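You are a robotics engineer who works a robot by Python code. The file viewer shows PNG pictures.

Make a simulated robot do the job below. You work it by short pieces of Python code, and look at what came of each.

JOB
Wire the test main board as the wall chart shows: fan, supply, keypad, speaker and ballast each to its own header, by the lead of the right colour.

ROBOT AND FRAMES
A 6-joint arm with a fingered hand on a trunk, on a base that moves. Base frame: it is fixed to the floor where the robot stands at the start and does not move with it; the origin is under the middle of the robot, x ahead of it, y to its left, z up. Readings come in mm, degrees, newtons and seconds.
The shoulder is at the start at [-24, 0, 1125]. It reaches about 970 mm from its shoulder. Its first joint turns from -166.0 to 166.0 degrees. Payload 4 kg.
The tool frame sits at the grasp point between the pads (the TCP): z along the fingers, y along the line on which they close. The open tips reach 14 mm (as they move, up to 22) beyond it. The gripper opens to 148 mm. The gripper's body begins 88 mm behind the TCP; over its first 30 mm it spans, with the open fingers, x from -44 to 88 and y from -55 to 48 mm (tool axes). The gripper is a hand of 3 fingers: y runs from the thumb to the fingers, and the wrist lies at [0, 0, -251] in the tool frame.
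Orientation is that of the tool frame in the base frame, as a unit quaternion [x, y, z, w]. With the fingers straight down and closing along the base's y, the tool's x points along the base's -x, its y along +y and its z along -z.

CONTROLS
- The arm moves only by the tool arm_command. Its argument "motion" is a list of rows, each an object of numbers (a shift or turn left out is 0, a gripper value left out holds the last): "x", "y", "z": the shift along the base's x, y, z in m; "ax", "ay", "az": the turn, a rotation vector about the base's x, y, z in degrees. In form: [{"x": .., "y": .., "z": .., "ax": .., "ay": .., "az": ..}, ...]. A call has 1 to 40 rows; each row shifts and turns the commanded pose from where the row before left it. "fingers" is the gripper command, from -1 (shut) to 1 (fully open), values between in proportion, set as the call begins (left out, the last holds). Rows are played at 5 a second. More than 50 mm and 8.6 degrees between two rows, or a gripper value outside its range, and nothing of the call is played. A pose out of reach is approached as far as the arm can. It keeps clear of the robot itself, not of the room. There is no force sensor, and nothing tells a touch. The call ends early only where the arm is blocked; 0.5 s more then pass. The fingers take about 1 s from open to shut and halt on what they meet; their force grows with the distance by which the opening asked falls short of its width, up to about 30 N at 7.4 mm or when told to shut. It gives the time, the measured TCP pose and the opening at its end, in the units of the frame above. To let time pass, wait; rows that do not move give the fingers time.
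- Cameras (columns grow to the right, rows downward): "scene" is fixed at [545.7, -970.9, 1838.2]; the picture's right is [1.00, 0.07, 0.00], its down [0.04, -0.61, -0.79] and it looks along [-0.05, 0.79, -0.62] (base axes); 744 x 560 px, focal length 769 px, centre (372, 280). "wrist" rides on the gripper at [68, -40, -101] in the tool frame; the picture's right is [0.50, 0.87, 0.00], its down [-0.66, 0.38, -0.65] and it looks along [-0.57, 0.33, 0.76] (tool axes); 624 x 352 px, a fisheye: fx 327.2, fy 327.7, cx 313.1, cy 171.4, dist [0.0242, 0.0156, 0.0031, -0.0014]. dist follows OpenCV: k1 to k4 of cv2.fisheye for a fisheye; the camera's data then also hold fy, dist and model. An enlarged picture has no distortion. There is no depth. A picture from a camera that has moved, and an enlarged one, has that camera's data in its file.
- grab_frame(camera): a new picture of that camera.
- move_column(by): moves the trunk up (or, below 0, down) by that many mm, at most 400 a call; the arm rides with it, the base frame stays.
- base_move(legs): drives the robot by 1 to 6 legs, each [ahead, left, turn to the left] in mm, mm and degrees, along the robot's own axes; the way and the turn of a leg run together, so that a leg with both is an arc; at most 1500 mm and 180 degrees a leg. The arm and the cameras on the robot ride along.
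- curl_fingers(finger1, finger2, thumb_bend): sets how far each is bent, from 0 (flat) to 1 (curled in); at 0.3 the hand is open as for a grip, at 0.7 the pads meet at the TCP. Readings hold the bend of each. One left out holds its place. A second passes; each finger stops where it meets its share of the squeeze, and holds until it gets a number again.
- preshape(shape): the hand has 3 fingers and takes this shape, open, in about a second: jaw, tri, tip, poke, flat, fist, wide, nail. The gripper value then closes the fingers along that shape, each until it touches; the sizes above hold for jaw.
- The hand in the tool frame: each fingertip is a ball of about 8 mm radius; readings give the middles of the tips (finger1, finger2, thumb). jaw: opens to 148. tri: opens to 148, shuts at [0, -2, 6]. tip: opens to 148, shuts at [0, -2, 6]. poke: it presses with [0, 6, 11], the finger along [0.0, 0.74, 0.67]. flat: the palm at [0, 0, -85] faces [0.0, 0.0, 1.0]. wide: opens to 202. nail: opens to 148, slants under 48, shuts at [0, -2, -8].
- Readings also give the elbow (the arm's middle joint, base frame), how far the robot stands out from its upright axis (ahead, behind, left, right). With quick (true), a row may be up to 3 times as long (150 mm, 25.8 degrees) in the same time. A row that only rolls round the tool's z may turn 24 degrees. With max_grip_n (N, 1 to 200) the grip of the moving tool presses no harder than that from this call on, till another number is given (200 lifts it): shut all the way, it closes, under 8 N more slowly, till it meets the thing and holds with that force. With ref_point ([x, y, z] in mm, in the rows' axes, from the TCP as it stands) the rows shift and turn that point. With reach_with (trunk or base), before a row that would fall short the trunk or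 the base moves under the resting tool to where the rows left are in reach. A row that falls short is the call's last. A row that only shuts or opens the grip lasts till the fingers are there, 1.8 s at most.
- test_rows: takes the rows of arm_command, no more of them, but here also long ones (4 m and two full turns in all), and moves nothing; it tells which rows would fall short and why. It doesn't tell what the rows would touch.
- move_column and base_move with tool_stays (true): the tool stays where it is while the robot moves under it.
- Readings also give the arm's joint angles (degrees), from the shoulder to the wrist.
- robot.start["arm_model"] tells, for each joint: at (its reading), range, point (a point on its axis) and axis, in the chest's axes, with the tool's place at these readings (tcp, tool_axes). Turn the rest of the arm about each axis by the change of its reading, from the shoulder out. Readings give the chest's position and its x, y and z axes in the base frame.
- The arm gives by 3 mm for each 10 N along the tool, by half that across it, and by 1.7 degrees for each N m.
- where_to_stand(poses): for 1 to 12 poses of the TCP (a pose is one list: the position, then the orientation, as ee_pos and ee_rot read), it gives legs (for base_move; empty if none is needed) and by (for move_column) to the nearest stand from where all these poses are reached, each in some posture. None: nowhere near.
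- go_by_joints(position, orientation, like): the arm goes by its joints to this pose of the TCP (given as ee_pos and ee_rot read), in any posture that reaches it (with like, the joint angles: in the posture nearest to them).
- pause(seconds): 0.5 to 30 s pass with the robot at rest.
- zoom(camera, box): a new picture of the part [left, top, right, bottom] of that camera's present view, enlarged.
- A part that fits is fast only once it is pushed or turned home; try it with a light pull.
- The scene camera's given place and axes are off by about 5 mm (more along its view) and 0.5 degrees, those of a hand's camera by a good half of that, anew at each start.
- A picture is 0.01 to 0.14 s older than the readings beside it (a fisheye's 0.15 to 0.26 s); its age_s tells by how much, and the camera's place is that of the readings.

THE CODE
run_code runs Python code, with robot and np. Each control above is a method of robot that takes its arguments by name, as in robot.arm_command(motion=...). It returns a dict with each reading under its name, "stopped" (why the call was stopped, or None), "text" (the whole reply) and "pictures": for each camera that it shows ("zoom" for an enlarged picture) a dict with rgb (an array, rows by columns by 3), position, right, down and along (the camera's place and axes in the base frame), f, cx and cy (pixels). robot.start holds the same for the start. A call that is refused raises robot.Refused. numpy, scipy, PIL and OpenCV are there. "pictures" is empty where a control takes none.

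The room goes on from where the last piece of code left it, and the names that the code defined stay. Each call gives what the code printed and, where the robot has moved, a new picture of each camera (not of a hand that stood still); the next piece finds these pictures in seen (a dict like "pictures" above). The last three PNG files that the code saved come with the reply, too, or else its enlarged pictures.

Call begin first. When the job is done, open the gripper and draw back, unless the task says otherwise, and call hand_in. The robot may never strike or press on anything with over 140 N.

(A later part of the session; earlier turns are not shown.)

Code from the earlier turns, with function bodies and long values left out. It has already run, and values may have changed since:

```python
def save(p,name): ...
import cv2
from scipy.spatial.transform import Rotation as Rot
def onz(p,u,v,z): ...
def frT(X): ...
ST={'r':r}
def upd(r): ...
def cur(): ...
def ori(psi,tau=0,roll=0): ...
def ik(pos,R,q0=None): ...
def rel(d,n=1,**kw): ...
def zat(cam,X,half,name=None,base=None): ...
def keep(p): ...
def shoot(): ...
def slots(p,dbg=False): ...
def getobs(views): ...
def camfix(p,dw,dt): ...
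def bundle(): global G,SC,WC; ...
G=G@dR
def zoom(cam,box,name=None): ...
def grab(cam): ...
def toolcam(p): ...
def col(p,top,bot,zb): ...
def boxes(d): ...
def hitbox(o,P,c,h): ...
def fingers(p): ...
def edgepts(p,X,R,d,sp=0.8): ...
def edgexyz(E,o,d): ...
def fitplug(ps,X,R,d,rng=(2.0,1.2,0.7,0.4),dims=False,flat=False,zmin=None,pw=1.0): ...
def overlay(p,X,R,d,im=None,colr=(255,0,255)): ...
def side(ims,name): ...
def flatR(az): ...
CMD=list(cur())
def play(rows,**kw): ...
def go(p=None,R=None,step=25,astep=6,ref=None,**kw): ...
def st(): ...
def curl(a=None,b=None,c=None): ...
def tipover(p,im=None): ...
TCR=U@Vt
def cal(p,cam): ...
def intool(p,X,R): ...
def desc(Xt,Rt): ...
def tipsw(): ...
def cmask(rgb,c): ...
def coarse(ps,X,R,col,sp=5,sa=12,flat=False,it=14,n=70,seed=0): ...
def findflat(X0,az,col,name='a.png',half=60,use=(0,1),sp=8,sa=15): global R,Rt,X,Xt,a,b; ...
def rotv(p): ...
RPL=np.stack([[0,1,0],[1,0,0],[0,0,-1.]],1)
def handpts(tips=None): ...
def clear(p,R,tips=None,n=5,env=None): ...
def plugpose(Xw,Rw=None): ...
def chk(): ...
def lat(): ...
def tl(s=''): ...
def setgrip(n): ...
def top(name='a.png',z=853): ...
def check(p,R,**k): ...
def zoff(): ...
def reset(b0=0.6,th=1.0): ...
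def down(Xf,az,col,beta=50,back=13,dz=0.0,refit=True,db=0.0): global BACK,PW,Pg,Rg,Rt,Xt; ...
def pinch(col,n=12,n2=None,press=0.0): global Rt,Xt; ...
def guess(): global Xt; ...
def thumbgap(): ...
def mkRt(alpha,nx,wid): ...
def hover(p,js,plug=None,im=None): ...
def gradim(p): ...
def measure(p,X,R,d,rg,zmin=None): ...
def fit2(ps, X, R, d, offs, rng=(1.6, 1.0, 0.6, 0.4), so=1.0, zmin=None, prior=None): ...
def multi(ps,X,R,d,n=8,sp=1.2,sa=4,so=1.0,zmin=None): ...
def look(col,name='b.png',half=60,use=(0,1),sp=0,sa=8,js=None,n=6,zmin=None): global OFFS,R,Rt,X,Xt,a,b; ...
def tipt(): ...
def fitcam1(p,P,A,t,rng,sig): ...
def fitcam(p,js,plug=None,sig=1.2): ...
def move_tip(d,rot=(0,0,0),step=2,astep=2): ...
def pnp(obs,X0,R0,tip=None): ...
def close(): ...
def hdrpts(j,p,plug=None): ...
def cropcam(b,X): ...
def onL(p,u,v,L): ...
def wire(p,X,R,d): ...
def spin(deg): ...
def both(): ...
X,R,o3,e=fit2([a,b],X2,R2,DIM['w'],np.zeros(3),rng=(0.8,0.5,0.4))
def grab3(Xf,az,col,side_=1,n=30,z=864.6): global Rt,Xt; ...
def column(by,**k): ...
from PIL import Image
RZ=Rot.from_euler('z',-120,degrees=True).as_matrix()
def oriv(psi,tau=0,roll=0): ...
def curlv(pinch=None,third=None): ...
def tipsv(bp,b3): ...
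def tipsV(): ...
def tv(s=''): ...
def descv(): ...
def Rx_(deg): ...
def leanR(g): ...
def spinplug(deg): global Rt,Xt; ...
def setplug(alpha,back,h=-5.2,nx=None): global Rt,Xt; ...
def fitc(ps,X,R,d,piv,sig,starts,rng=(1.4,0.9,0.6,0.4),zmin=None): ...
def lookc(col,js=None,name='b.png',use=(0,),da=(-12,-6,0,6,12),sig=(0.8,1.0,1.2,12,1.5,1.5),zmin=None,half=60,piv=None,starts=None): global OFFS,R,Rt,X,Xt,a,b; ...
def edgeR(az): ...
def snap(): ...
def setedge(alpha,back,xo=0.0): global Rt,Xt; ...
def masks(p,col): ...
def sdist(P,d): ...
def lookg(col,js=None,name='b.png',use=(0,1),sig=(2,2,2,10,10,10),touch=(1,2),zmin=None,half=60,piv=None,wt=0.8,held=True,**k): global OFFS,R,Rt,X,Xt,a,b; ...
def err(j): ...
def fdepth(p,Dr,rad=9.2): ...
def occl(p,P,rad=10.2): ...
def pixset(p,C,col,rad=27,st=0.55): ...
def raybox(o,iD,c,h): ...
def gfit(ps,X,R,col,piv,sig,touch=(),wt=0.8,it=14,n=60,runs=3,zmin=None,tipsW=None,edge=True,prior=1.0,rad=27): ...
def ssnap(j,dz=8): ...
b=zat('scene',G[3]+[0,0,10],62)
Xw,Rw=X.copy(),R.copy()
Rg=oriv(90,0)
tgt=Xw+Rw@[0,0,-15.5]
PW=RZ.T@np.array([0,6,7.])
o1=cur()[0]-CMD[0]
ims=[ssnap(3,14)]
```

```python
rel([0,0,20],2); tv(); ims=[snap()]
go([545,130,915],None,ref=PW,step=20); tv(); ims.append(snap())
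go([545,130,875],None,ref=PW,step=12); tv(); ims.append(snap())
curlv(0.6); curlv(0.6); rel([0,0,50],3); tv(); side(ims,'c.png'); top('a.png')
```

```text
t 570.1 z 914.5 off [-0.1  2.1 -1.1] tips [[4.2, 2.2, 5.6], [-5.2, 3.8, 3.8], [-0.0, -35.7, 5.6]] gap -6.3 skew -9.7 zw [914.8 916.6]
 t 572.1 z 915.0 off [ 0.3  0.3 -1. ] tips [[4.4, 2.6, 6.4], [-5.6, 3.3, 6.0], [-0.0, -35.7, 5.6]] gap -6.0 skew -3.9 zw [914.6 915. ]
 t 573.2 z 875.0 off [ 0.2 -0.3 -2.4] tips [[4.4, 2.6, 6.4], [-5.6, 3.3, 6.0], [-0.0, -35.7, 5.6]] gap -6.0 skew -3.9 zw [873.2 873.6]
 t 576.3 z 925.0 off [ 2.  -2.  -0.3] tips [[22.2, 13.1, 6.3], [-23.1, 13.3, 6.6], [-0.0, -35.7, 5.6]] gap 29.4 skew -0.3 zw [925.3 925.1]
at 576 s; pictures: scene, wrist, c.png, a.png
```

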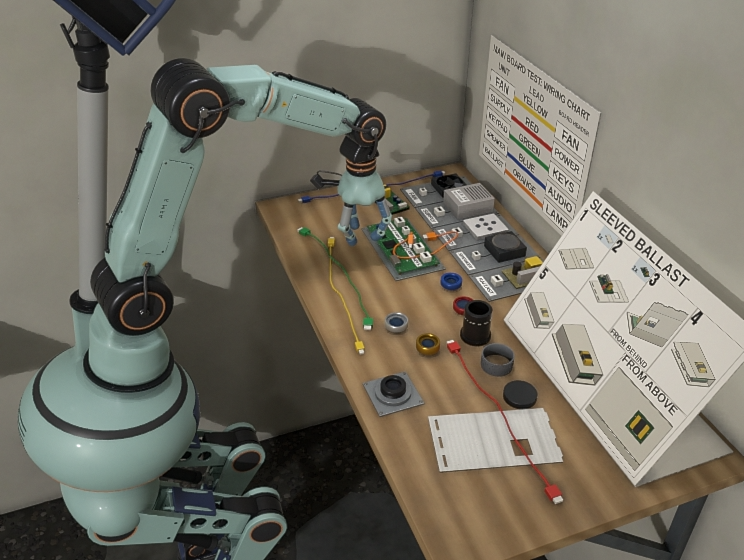

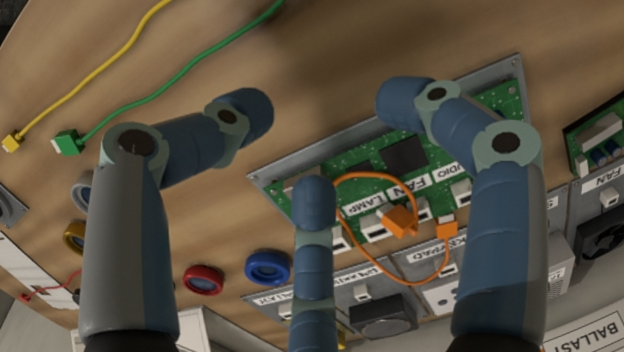

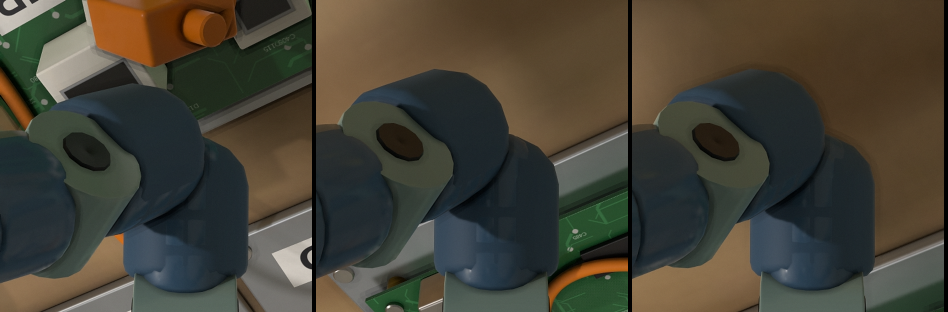

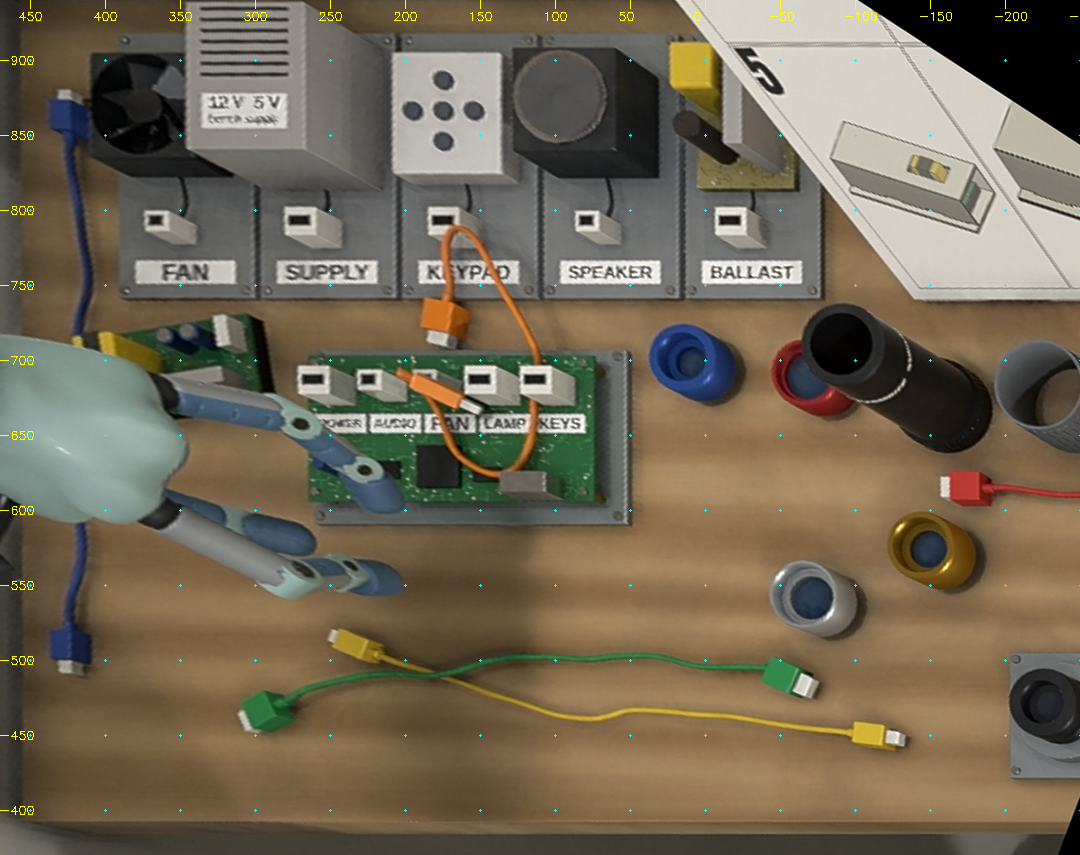

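```python
Rg=ori(180,0); print(ik(np.array([660,130,935.]),Rg))
go([600,130,960],Rg,step=20,astep=8); upd(robot.preshape(shape='jaw')); play([{}]*4,fingers=-0.4,max_grip_n=30); go([660,135,935],Rg,step=15); st()
a=zat('wrist',G[3]+[-5,10,10],70); b=zat('scene',G[3]+[-5,10,10],62); side([a['rgb'],cropcam(b,G[3]+[-5,10,10])['rgb']],'a.png')
```

```text
(array([-8.8, 23.7,  0. , 71.5, -1.9, 73. ,  8.8]), np.True_)
t 582.7 p [661.  135.7 935.2] -cmd [1.  0.7 0.2] [-0.1  0.1  0.1] q [-9.3, 24.2, 0.0, 70.5, -2.0, 73.5, 9.3] tips [[26.3, 15.1, 6.2], [-26.0, 15.0, 6.0], [0.3, -30.4, 6.2]] [0.58, 0.58, 0.58]
at 583 s; pictures: scene, wrist, a.png
```

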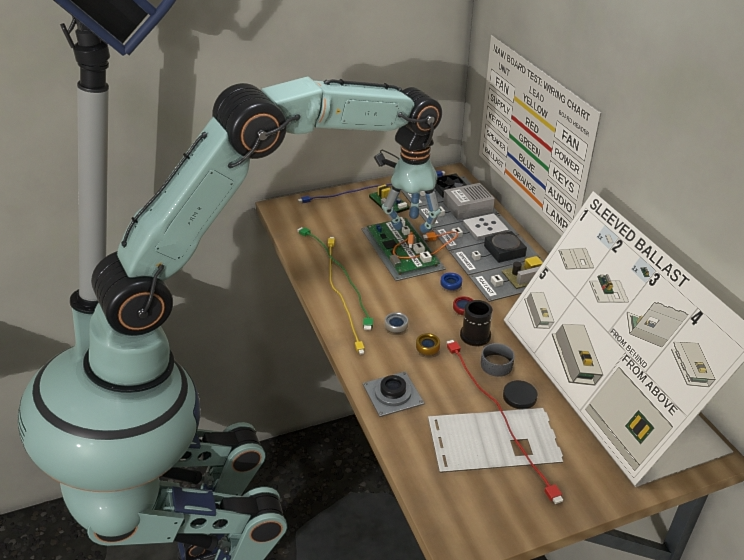

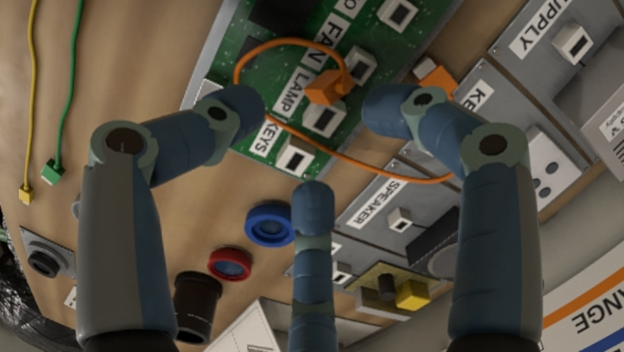

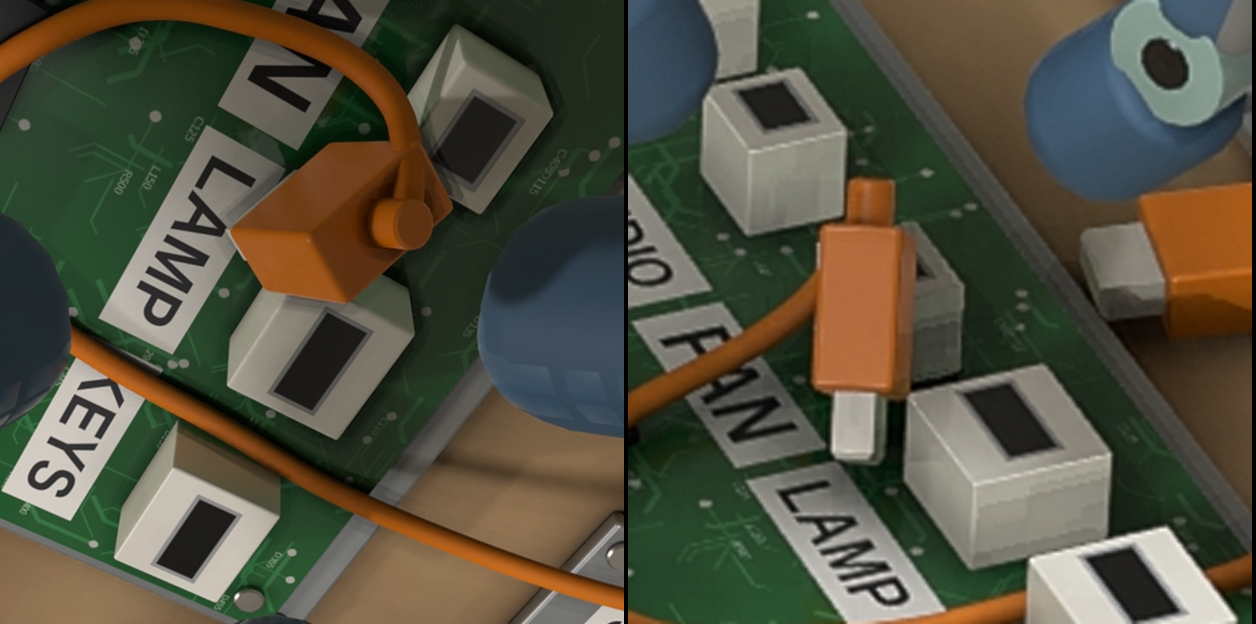

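```python
def mkR(n,w):
    n=np.array(n,float); n/=np.linalg.norm(n); w=np.array(w,float); w-=n*(w@n); w/=np.linalg.norm(w); return np.stack([w,np.cross(n,w),n],1)
Xw=np.array([662,133,872.]); Rw=mkR([-0.2,-0.4,-0.9],[0.45,0.8,-0.4])
Xt,Rt=intool(grab('wrist'),Xw,Rw)
lookg('orange',sig=(4,4,4,12,12,15),held=False,runs=3,wt=0.1)
```

```text
gfit [(214.7, 0.0, 0.0), (208.9, 0.8, 2.1), (188.0, 0.6, 3.7)] (166.3, 144.6, array([73.1, 99.9]))
plug [662.7 135.6 872.9] nose [-0.226, -0.554, -0.801] wid [0.391, 0.702, -0.596] offs [-0.2 -0.1 -0.2]
alpha -36.5 nx 4.7 tips in plug [[-9.9, 3.5, -62.1], [-46.8, 26.9, -33.3], [-46.0, -25.4, -37.5]]
at 583 s; pictures: b.png
```

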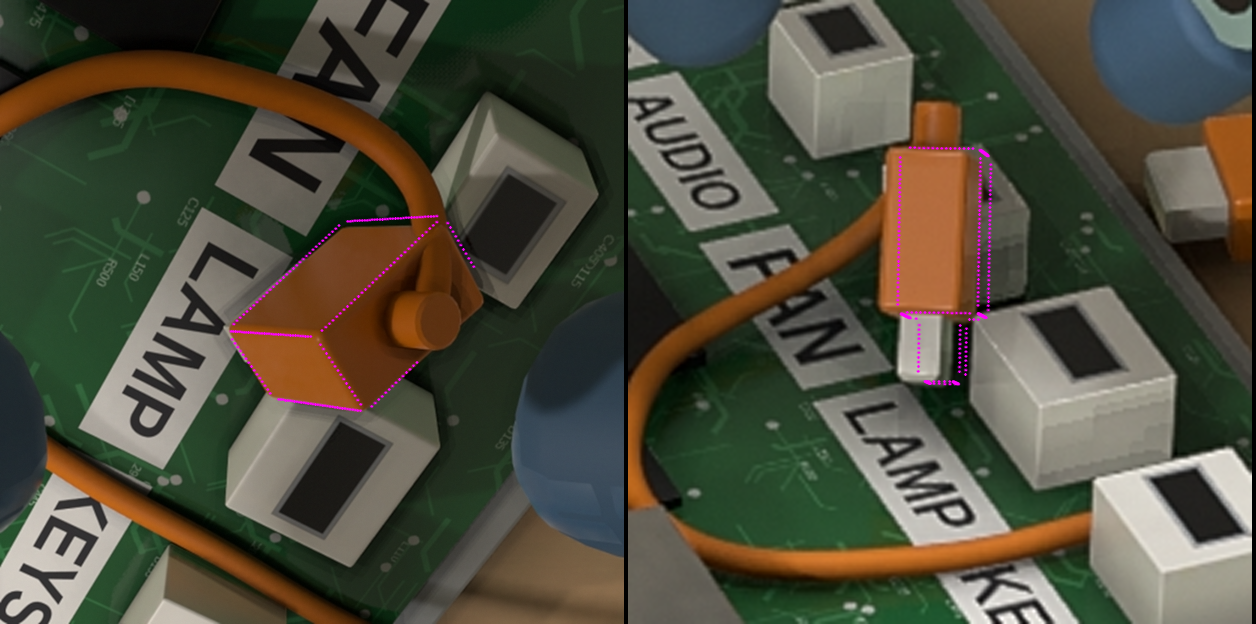

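```python
go([600,160,960],None,step=20)
Rg=ori(208,0); print(ik(np.array([462,295,865.]),Rg), ik(np.array([330,215,870.]),ori(-90,0)), ik(np.array([340,215,810.]),ori(180,0)))
go([468,288,905],Rg,step=25); st()
Xf,az=findflat(np.array([460,296,855.]),118,'green',sp=6,sa=12)
```

```text
(array([-35.3,  10.4,   0. , 109. ,  -8.9,  51. ,  12. ]), np.True_) (array([-37.2, -10.2,   0. , 136.4, -10.3,  44.7, -46.4]), np.True_) (array([-34.6,  -1.3,   0. , 138.9, -12.5,  33. ,  44.2]), np.True_)
t 586.1 p [467.7 287.4 903. ] -cmd [-0.3 -0.6 -2. ] [ 0.  -0.2  0.2] q [-34.7, 7.5, 0.0, 106.1, -8.2, 56.7, 10.2] tips [[26.3, 15.1, 6.2], [-26.0, 15.0, 6.0], [0.3, -30.4, 6.2]] [0.58, 0.58, 0.58]
flat [460.8 295.5 855.4] az 115.5 (352, 0.051)
at 586 s; pictures: scene, wrist, a.png
```

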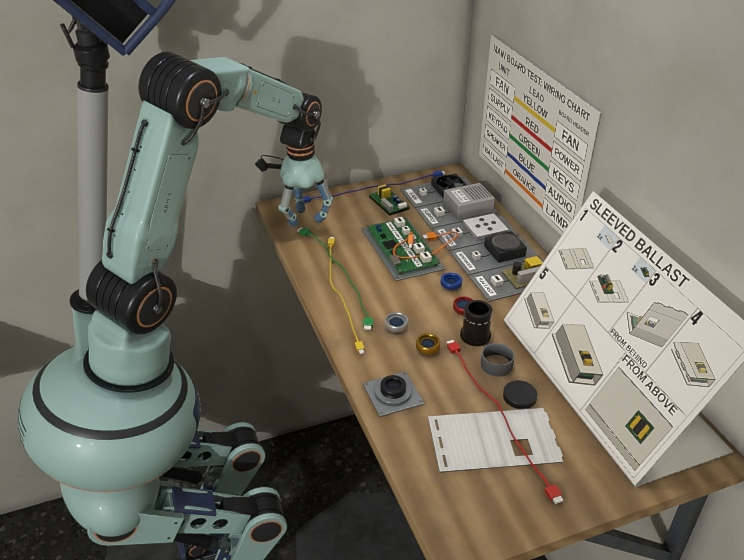

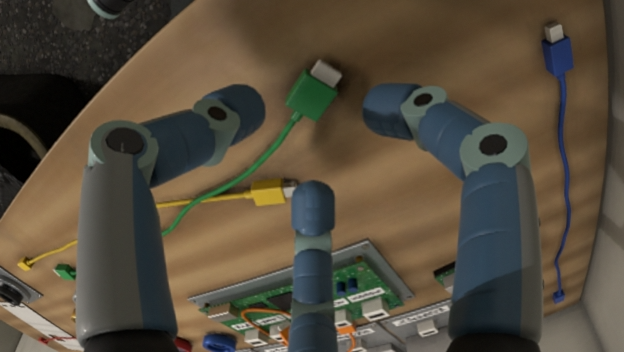

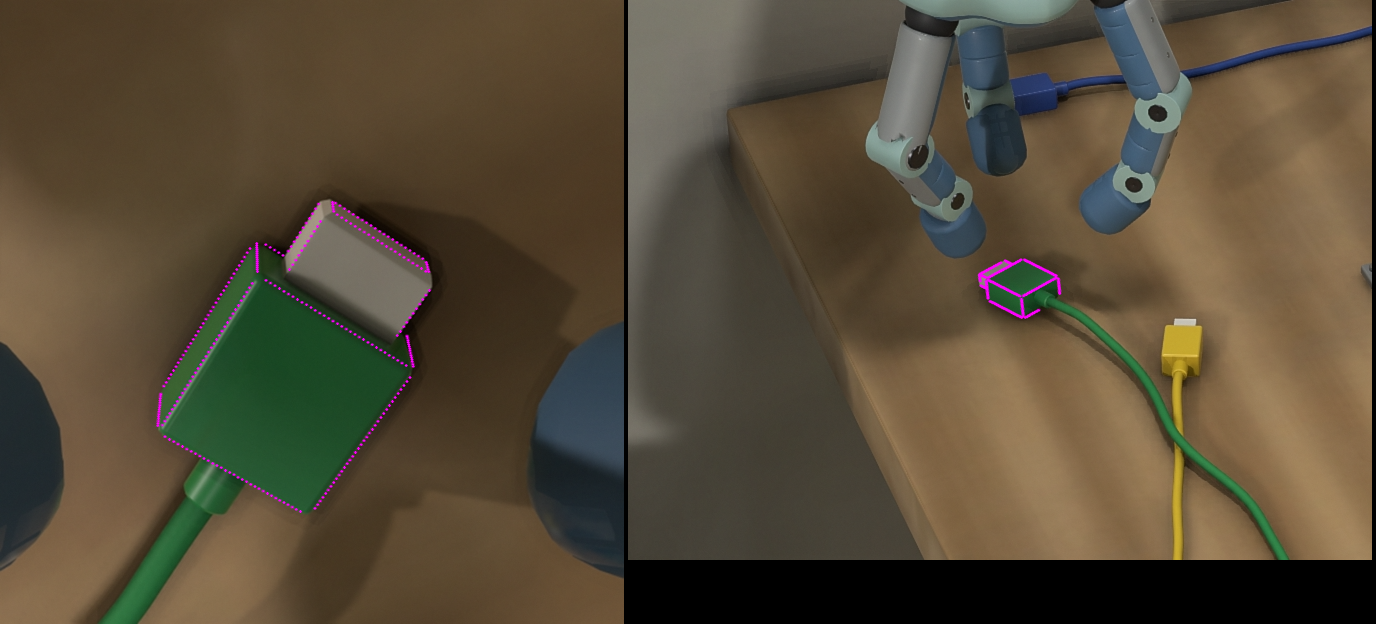

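```python
r=upd(robot.preshape(shape='nail')); print(r['fingertips'],r['gripper_width'])
ims=[]
for g in (-0.3,-0.5,-0.6,-0.75):
    r=play([{}]*4,fingers=g); print(g,r['fingertips'],r['gripper_width'],r['bend']); 
    ims.append(cropcam(zat('scene',cur()[0]+[0,0,10],62),cur()[0]+[0,0,10])['rgb'][::2,::2])
side(ims,'c.png')
b=zat('scene',cur()[0]+[0,0,10],45); save(b,'a.png')
```

```text
[[69.8, 40.4, 5.9], [-70.5, 40.1, 6.5], [-0.3, -80.7, 6.2]] 140.0
-0.3 [[28.7, 17.1, -6.2], [-28.9, 15.5, -6.4], [0.3, -33.6, -6.4]] 51.2 [0.59, 0.59, 0.48]
-0.5 [[22.4, 12.5, -7.8], [-21.5, 12.4, -7.3], [0.3, -27.7, -7.7]] 36.0 [0.65, 0.65, 0.53]
-0.6 [[19.0, 11.0, -7.7], [-19.9, 11.2, -8.1], [0.2, -23.0, -7.8]] 28.2 [0.67, 0.67, 0.55]
-0.75 [[15.4, 8.4, -9.5], [-15.3, 8.1, -9.0], [-0.4, -16.6, -8.3]] 18.9 [0.71, 0.71, 0.58]
at 594 s; pictures: scene, wrist, c.png, a.png
```

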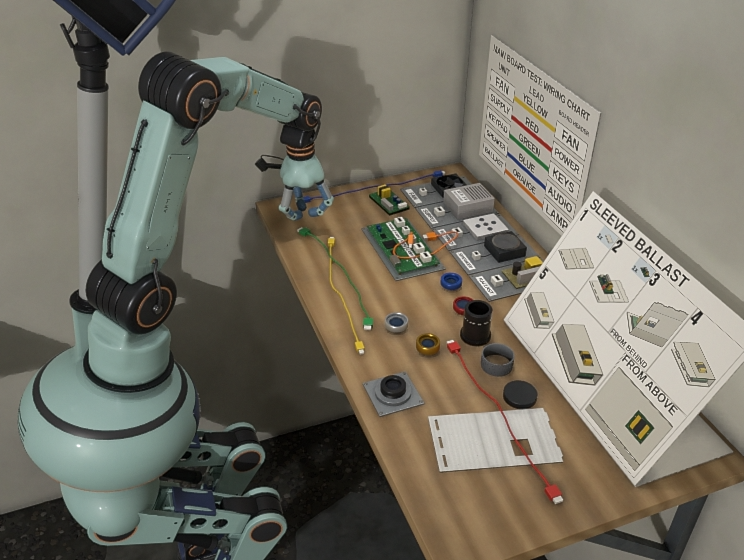

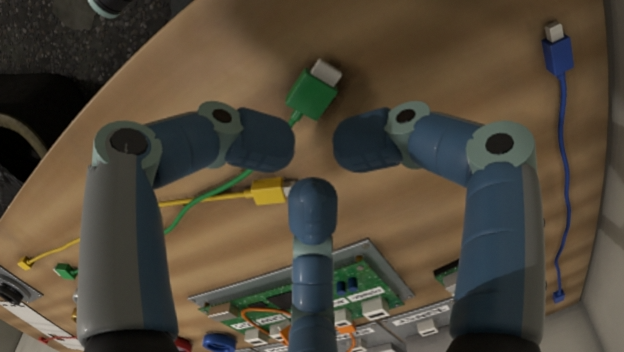

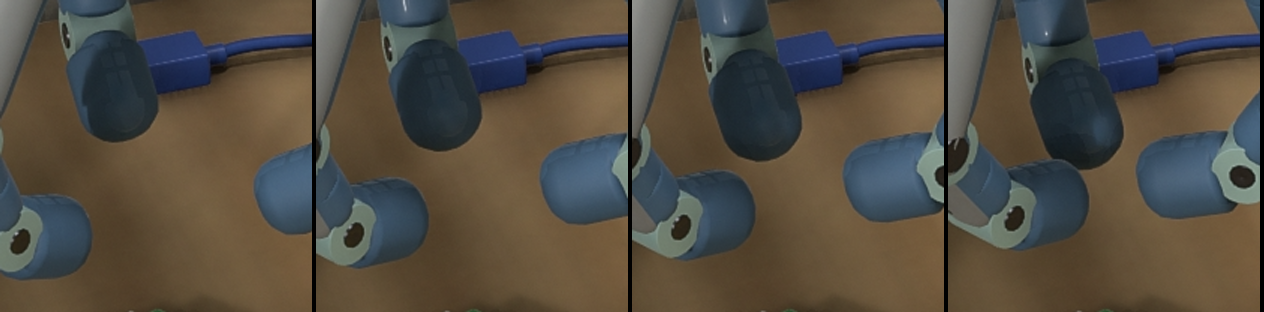

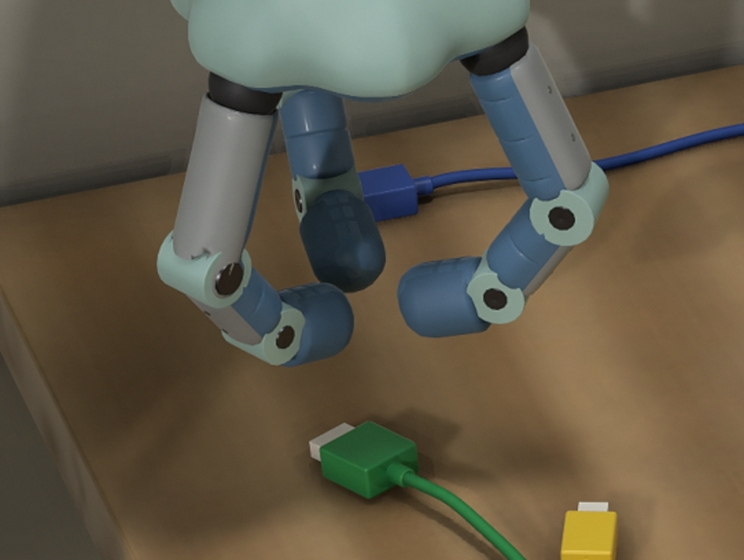

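```python
play([{}]*4,fingers=-0.5)
Rg=ori(az+90,0); C=Xf-10*flatR(az)[:,2]; p=C+Rg[:,1]*6; 
for z in (870,860,855,853,851.5,850):
    p[2]=z; go(p,Rg,step=10 if z>859 else 2); print(z,cur()[0]-CMD[0],tipsw()[:,2])
    if (cur()[0]-CMD[0])[2]>0.8: break
Xt,Rt=intool(grab('wrist'),Xf,flatR(az)); ims=[snap()]
play([{}]*8,fingers=-1,max_grip_n=5); st(); ims.append(snap())
rel([0,0,24],3); st(); ims.append(snap()); side(ims,'c.png')
lookg('green',sig=(3,3,3,10,15,10),held=False,runs=2)
```

```text
870 [ 1.2  0.4 -2.5] [875.3 875.3 875.7]
860 [ 0.9 -0.4  0.1] [867.9 867.9 868.3]
855 [ 1.5  0.3 -0.7] [862.1 862.1 862.5]
853 [ 0.8  0.6 -0.3] [860.4 860.5 860.9]
851.5 [ 1.1  1.8 -1.4] [857.9 857.9 858.3]
850 [ 0.5  1.  -0.2] [857.6 857.6 857.9]
t 601.6 p [470.9 289.8 849.3] -cmd [ 0.4  0.8 -0.7] [-0.1  0.1  0.3] q [-33.8, 12.4, 0.0, 108.9, -8.8, 49.1, 12.9] tips [[14.8, 8.7, -8.9], [-16.0, 9.0, -8.8], [0.2, -20.0, -8.9]] [0.71, 0.7, 0.57]
t 602.6 p [471.5 289.8 873.8] -cmd [ 1.   0.7 -0.2] [0.1 0.1 0.3] q [-34.1, 10.4, 0.0, 107.4, -8.4, 52.5, 12.6] tips [[14.8, 8.7, -8.9], [-16.0, 9.0, -8.8], [0.2, -20.0, -8.9]] [0.71, 0.7, 0.57]
gfit [(306.6, 0.0, 0.0), (306.3, 0.1, 0.2)] (647.3, 640.9, array([56.2, 58.6]))
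plug [462.3 294.7 879.3] nose [-0.486, 0.871, -0.069] wid [0.874, 0.486, -0.023] offs [-0.1  0.1  0.1]
alpha 85.2 nx -33.4 tips in plug [[14.6, -4.0, 5.1], [13.1, -1.7, -25.5], [-14.9, -2.4, -7.6]]
at 603 s; pictures: scene, wrist, c.png, b.png
```

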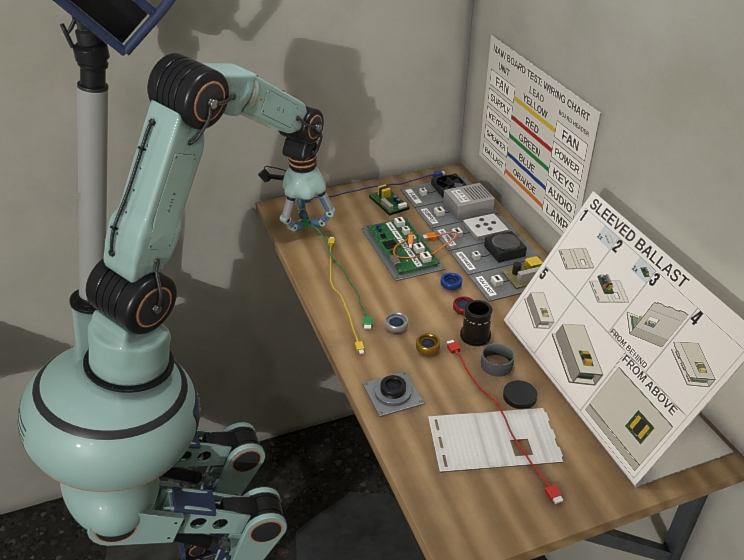

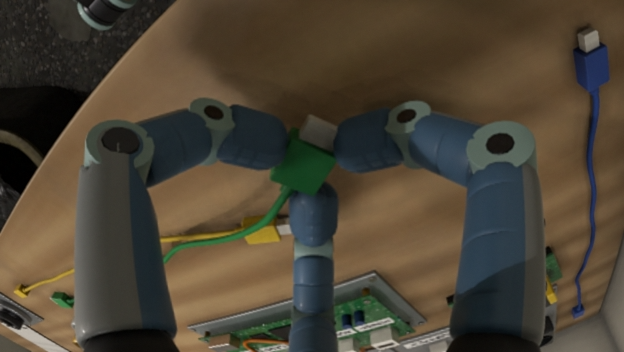

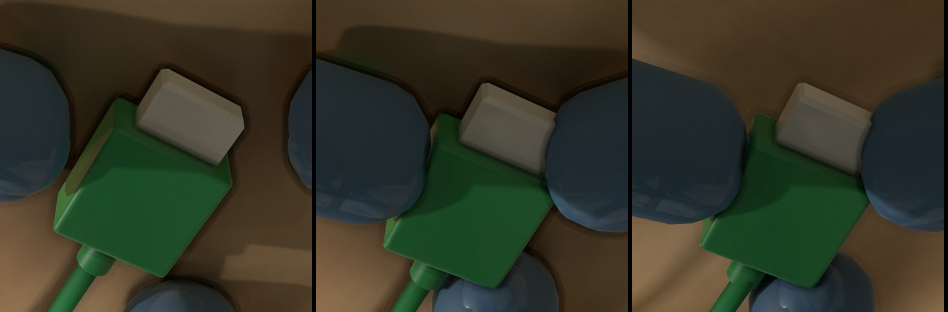

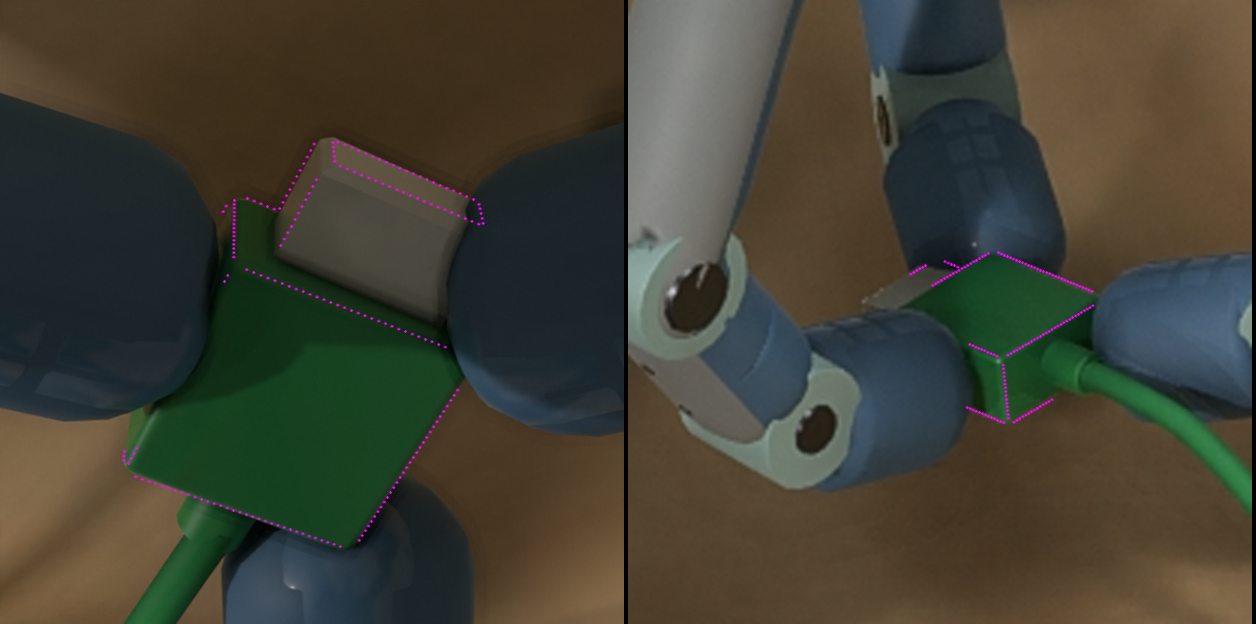

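```python
Rw=flatR(180); pp,Rh=plugpose([322,225,860],Rw); Rh=ori(np.degrees(np.arctan2(-Rh[1,1],-Rh[0,1])),0); pp=np.array([322,225,860])-Rh@Xt; print(pp,ik(pp,Rh))
go([400,262,880],Rot.from_matrix([CMD[1],Rh]).mean().as_matrix(),step=15); go(pp+[0,0,12],Rh,step=15); go(pp,Rh,step=6); st()
a=zat('scene',np.array([350,220,850.]),70)
play([{}]*5,fingers=-0.4); upd(robot.pause(seconds=2)); 
rel([0,0,40],3)
b=zat('scene',np.array([350,220,850.]),70); side([a['rgb'],b['rgb']],'a.png')
```

```text
[330.9 230.1 854.4] (array([-39.1,  -6.8,   0. , 136.1, -11.3,  41.9, -39.8]), np.True_)
t 606.5 p [331.6 229.  853.7] -cmd [ 0.8 -1.1 -0.7] [ 0.1 -0.1 -0.1] q [-39.0, -6.6, 0.0, 136.0, -11.3, 41.7, -39.8] tips [[15.4, 7.1, -8.0], [-15.5, 7.5, -8.7], [0.2, -20.0, -8.9]] [0.71, 0.71, 0.57]
at 612 s; pictures: scene, wrist, a.png
```

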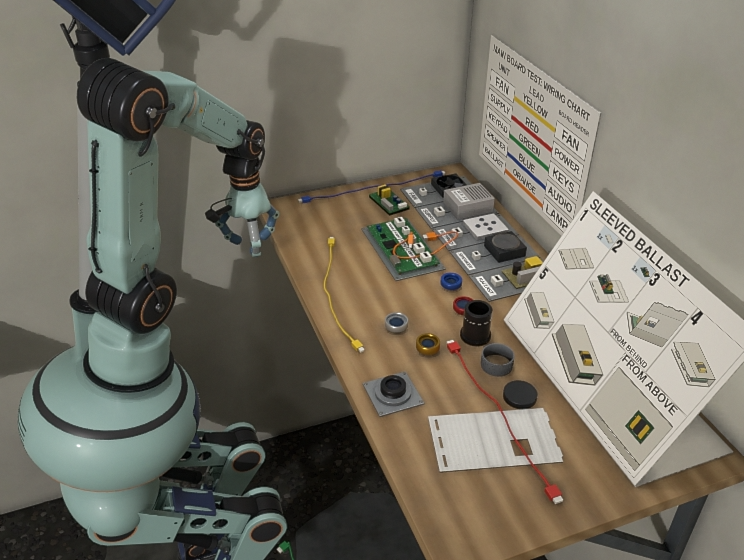

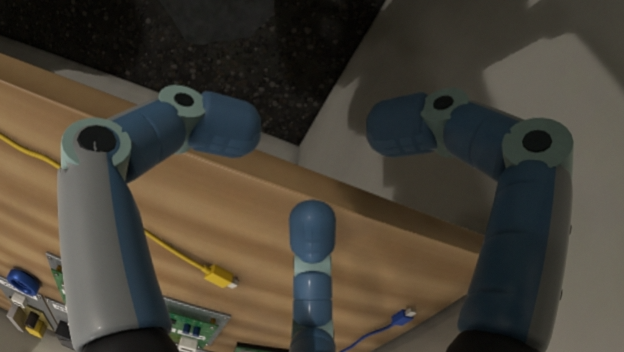

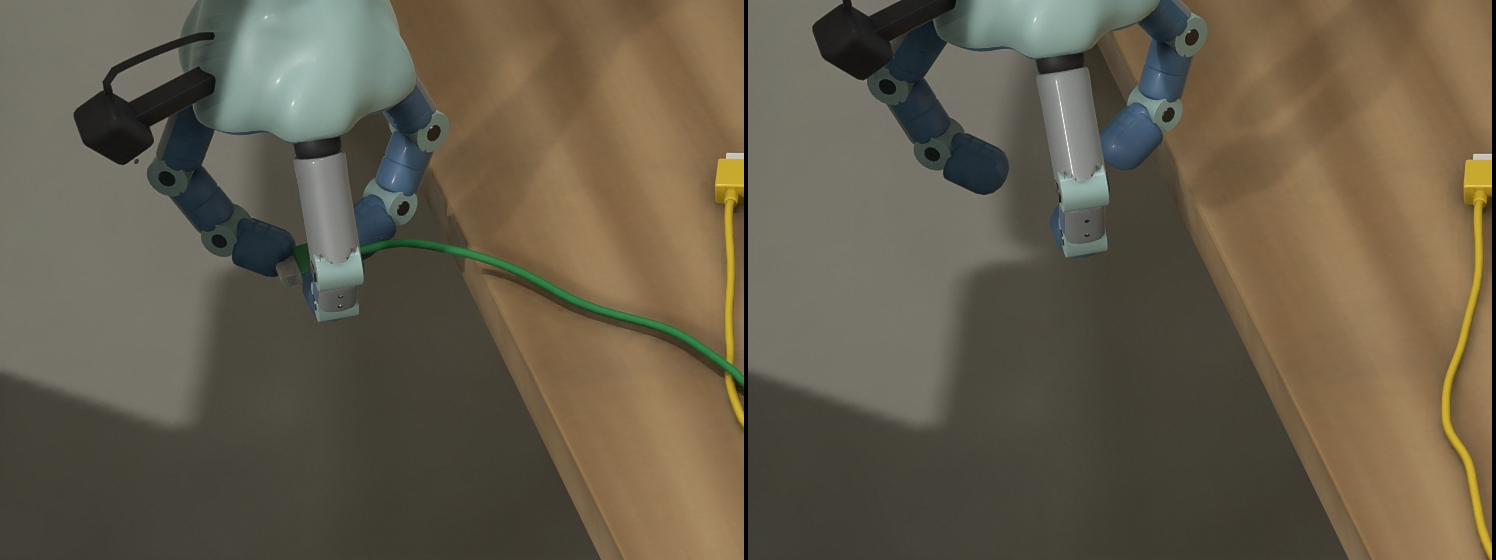

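```python
b=zoom('scene',[190,440,350,560]); save(b,'a.png')
w=grab('wrist'); 
print(ST['r']['text'])
from scipy.spatial.transform import Rotation as Rot
def pose7(p,R):
    pb=frT(p); Rb=np.stack([frT(R[:,i]) for i in range(3)],1); return [float(x) for x in pb]+[float(x) for x in Rot.from_matrix(Rb).as_quat()]
for z in (5,20,40,80):
    try:
        r=robot.where_to_stand(poses=[pose7(np.array([330,150,z]),ori(180,0))]); print(z,r['text'])
    except Exception as e: print(z,e)
```

```text
t: 611.8
ee_pos: [204.7, 348.1, 892.3]
ee_rot: [-0.186, 0.983, 0.001, 0.001]
gripper_width: 46.8
shape: nail
bend: [0.62, 0.62, 0.5]
fingertips: [[26.3, 15.2, -8.4], [-26.6, 13.7, -8.3], [-0.7, -30.0, -8.1]]
joint angles: [-39.7, -10.8, 0.0, 132.8, -10.1, 49.2, -40.9]
elbow: [102.5, 85.5, 1341.7]
joints allow a turn about the tool's z of: [210.0, -130.0]
trunk travel left (down, up): [-119.0, 198.0]
robot x, y, heading: [76.7, 95.5, 24.7]
stands out: [298.0, 317.0, 337.0, 260.0]
chest position: [19.1, 66.5, 974.5]
chest axes: [[0.889, 0.4079, -0.2083], [-0.417, 0.9089, -0.0001], [0.1893, 0.0869, 0.9781]]
5 legs: None
by: None
20 legs: None
by: None
40 legs: None
by: None
80 legs: None
by: None
at 612 s; pictures: scene, wrist, a.png
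```

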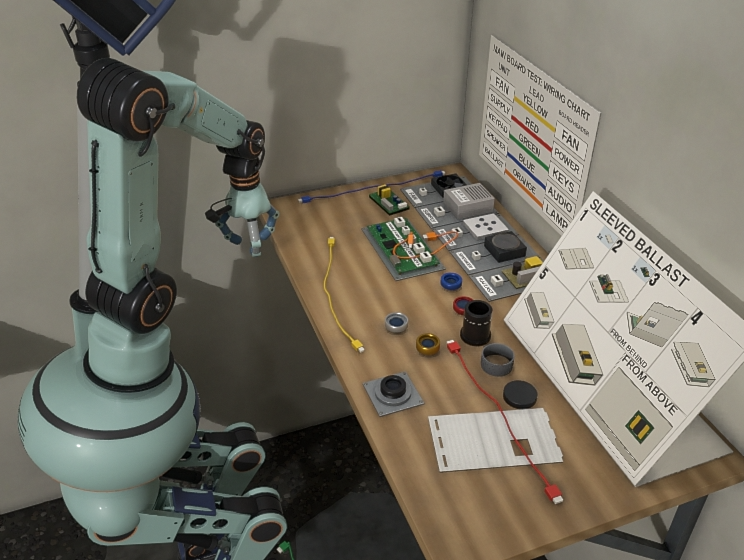

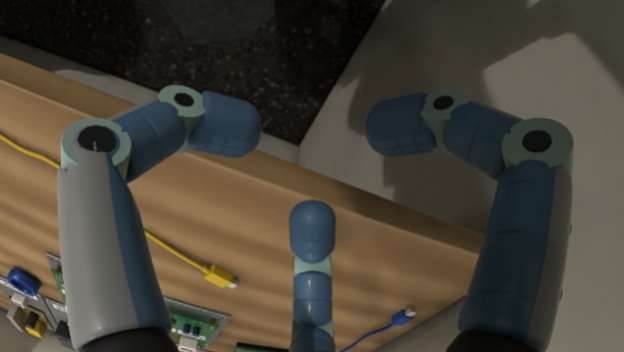

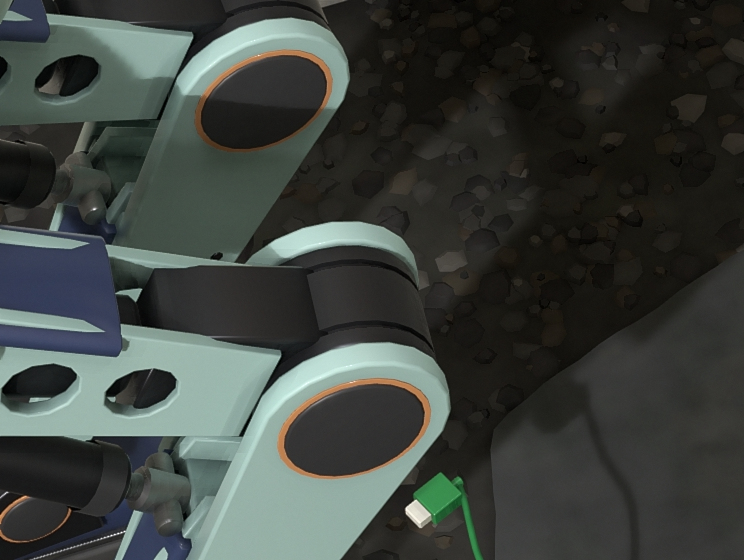

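```python
b0=zoom('scene',[230,480,330,555]); 
upd(robot.pause(seconds=1.0))
b1=zoom('scene',[230,485,330,560]); side([b0['rgb'],b1['rgb']],'a.png')
s=grab('scene')
for z in (0,100,200,300,400): print(z,onz(s,283,547,z), np.linalg.norm(onz(s,283,547,z)-s['position']))
for z in (100,120,150,200,250,300):
    r=robot.where_to_stand(poses=[pose7(np.array([330,150,z]),ori(180,0))]); print(z,r['text'].replace('\n',' '))
```

```text
0 [299.1  85.6   0. ] 2204.55898433024
100 [287.4  20.3 100. ] 2084.553383220586
200 [275.8 -45.  200. ] 1964.5477821109314
300 [ 264.1 -110.3  300. ] 1844.542181001277
400 [ 252.5 -175.6  400. ] 1724.5365798916225
100 legs: [[0.0, 75.0, 0.0]] by: 0.0
120 legs: [] by: 0.0
150 legs: [] by: 0.0
200 legs: [] by: 0.0
250 legs: [[0.0, 75.0, 0.0]] by: 0.0
300 legs: [[0.0, 75.0, 0.0]] by: 0.0
at 613 s; pictures: scene, wrist, a.png
```

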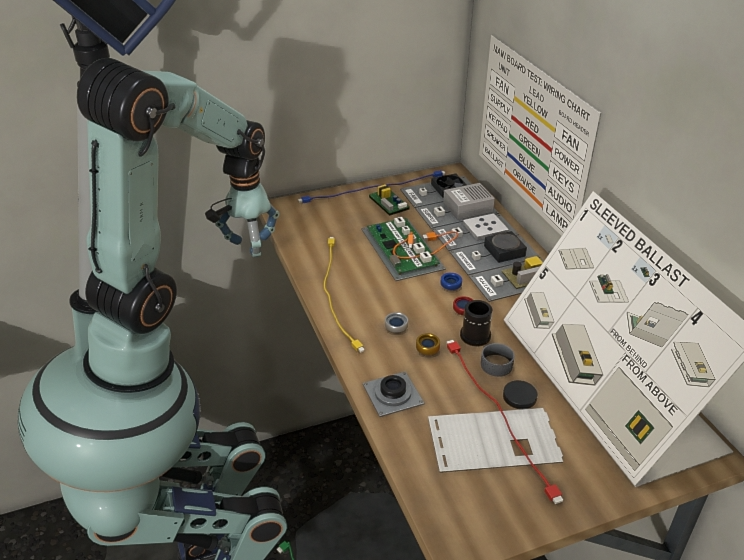

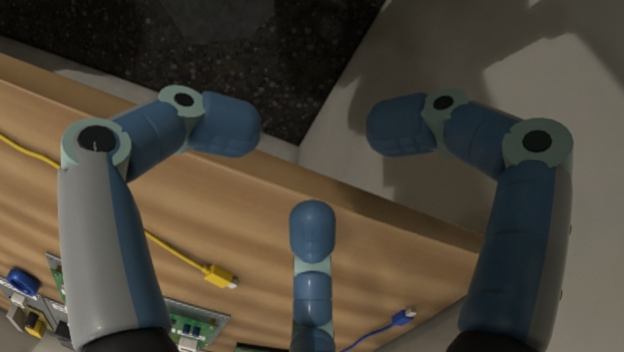

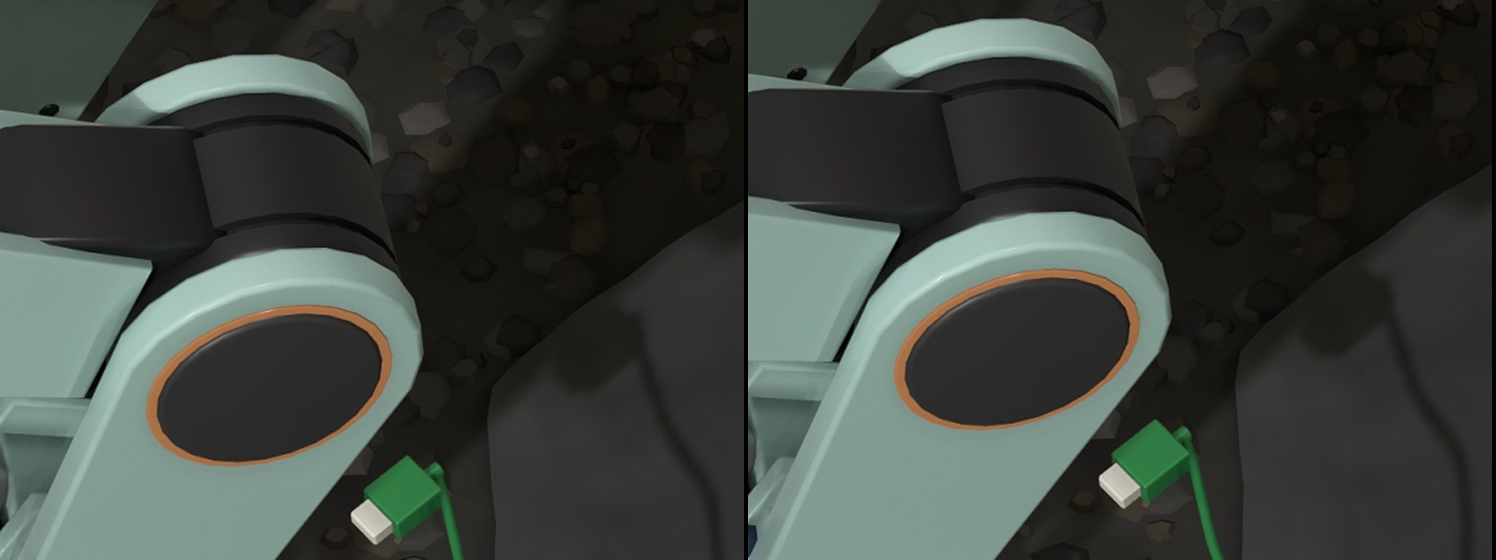

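```python
def camtilt(psi,deg):
    return ori(psi,0)@Rot.from_rotvec(np.radians(deg)*np.array([0.5,0.866,0])).as_matrix()
for sgn in (1,-1):
    Rg=camtilt(240,sgn*30); print(sgn,Rg@TCR[:,2])
Rg=camtilt(240,30) if (camtilt(240,30)@TCR[:,2])[2]<-0.9 else camtilt(240,-30)
print(ik(np.array([400,60,930.]),Rg))
go([400,170,930],None,step=20); go([400,60,930],Rg,step=20); st()
w=grab('wrist'); Image.fromarray(w['rgb']).resize((1248,704)).save('a.png')
```

```text
1 [ 0.2 -0.  -1. ]
-1 [ 0.9 -0.  -0.3]
(array([ -1.5,   5.1,   0. , 108.1,   0.3,  84.8, -58.9]), np.True_)
t 616.2 p [402.3  59.9 928.3] -cmd [ 2.3 -0.1 -1.7] [-0.1  0.3 -0.2] q [-1.6, 5.6, 0.0, 107.8, 0.4, 84.9, -58.7] tips [[26.3, 15.2, -8.4], [-26.6, 13.7, -8.3], [-0.7, -30.0, -8.1]] [0.62, 0.62, 0.5]
at 616 s; pictures: scene, wrist, a.png
```

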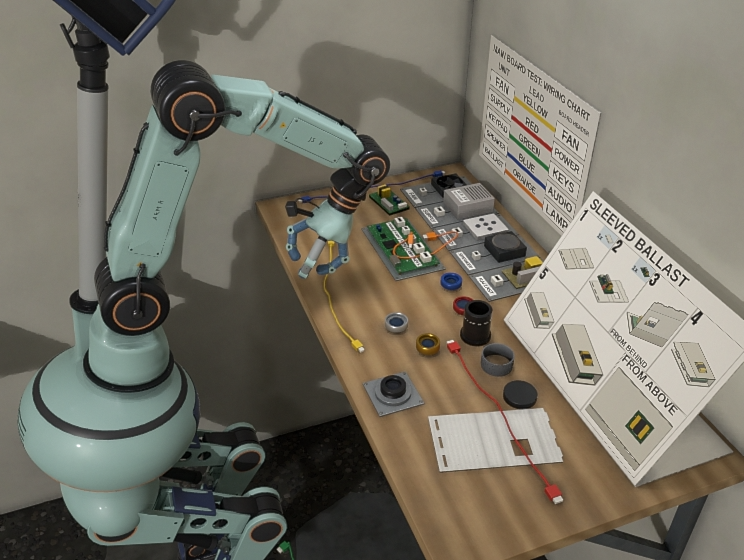

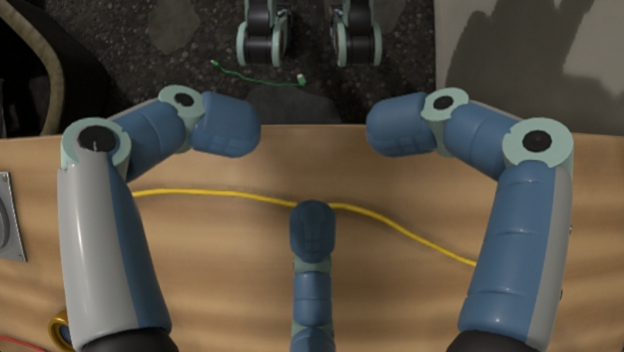

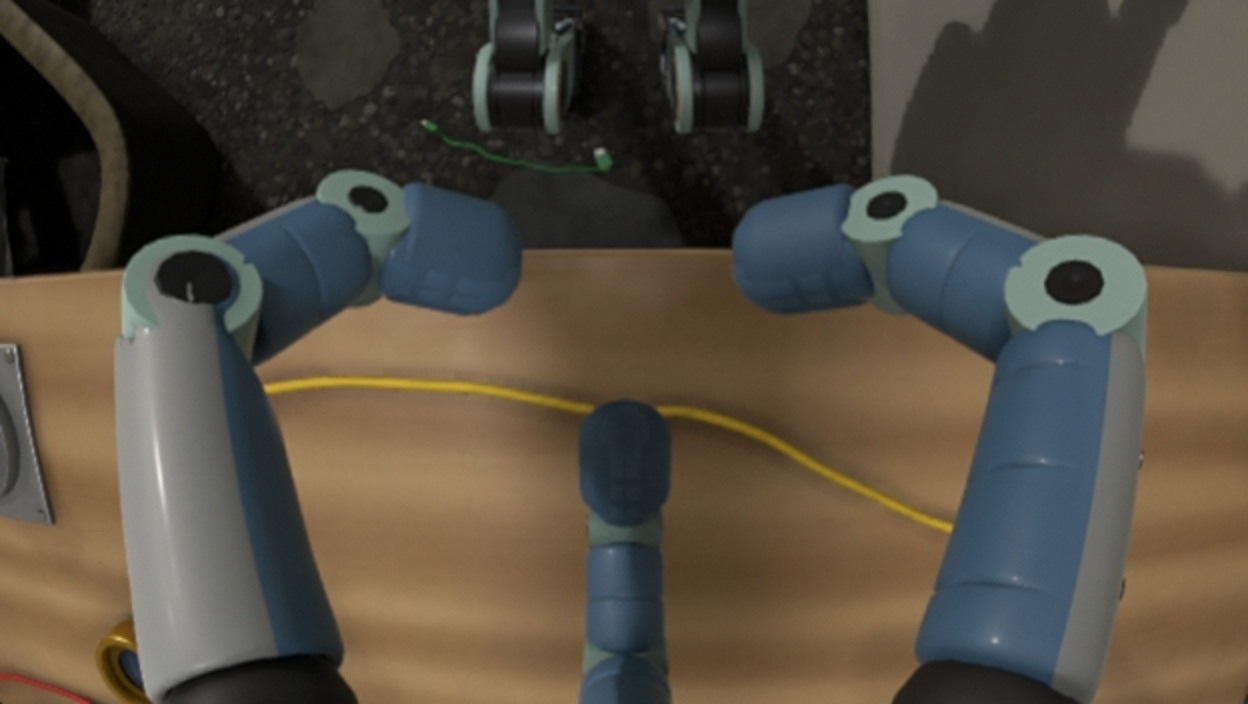

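```python
a=zoom('wrist',[200,20,320,140]); b=zoom('scene',[230,485,330,560])
def blobs(p,col='green'):
    bd,_,_=masks({'rgb':p['rgb']},col); m=cv2.morphologyEx(bd.astype(np.uint8),cv2.MORPH_OPEN,np.ones((15,15),np.uint8)); n,lab,stt,cen=cv2.connectedComponentsWithStats(m); return [(c.round(1),s[4]) for c,s in zip(cen[1:],stt[1:])]
print(blobs(a),blobs(b))
side([a['rgb'],b['rgb']],'a.png')
```

```text
[(array([530.4, 348.2]), np.int32(1057))] [(array([409.1, 456.9]), np.int32(4013))]
at 616 s; pictures: a.png
```

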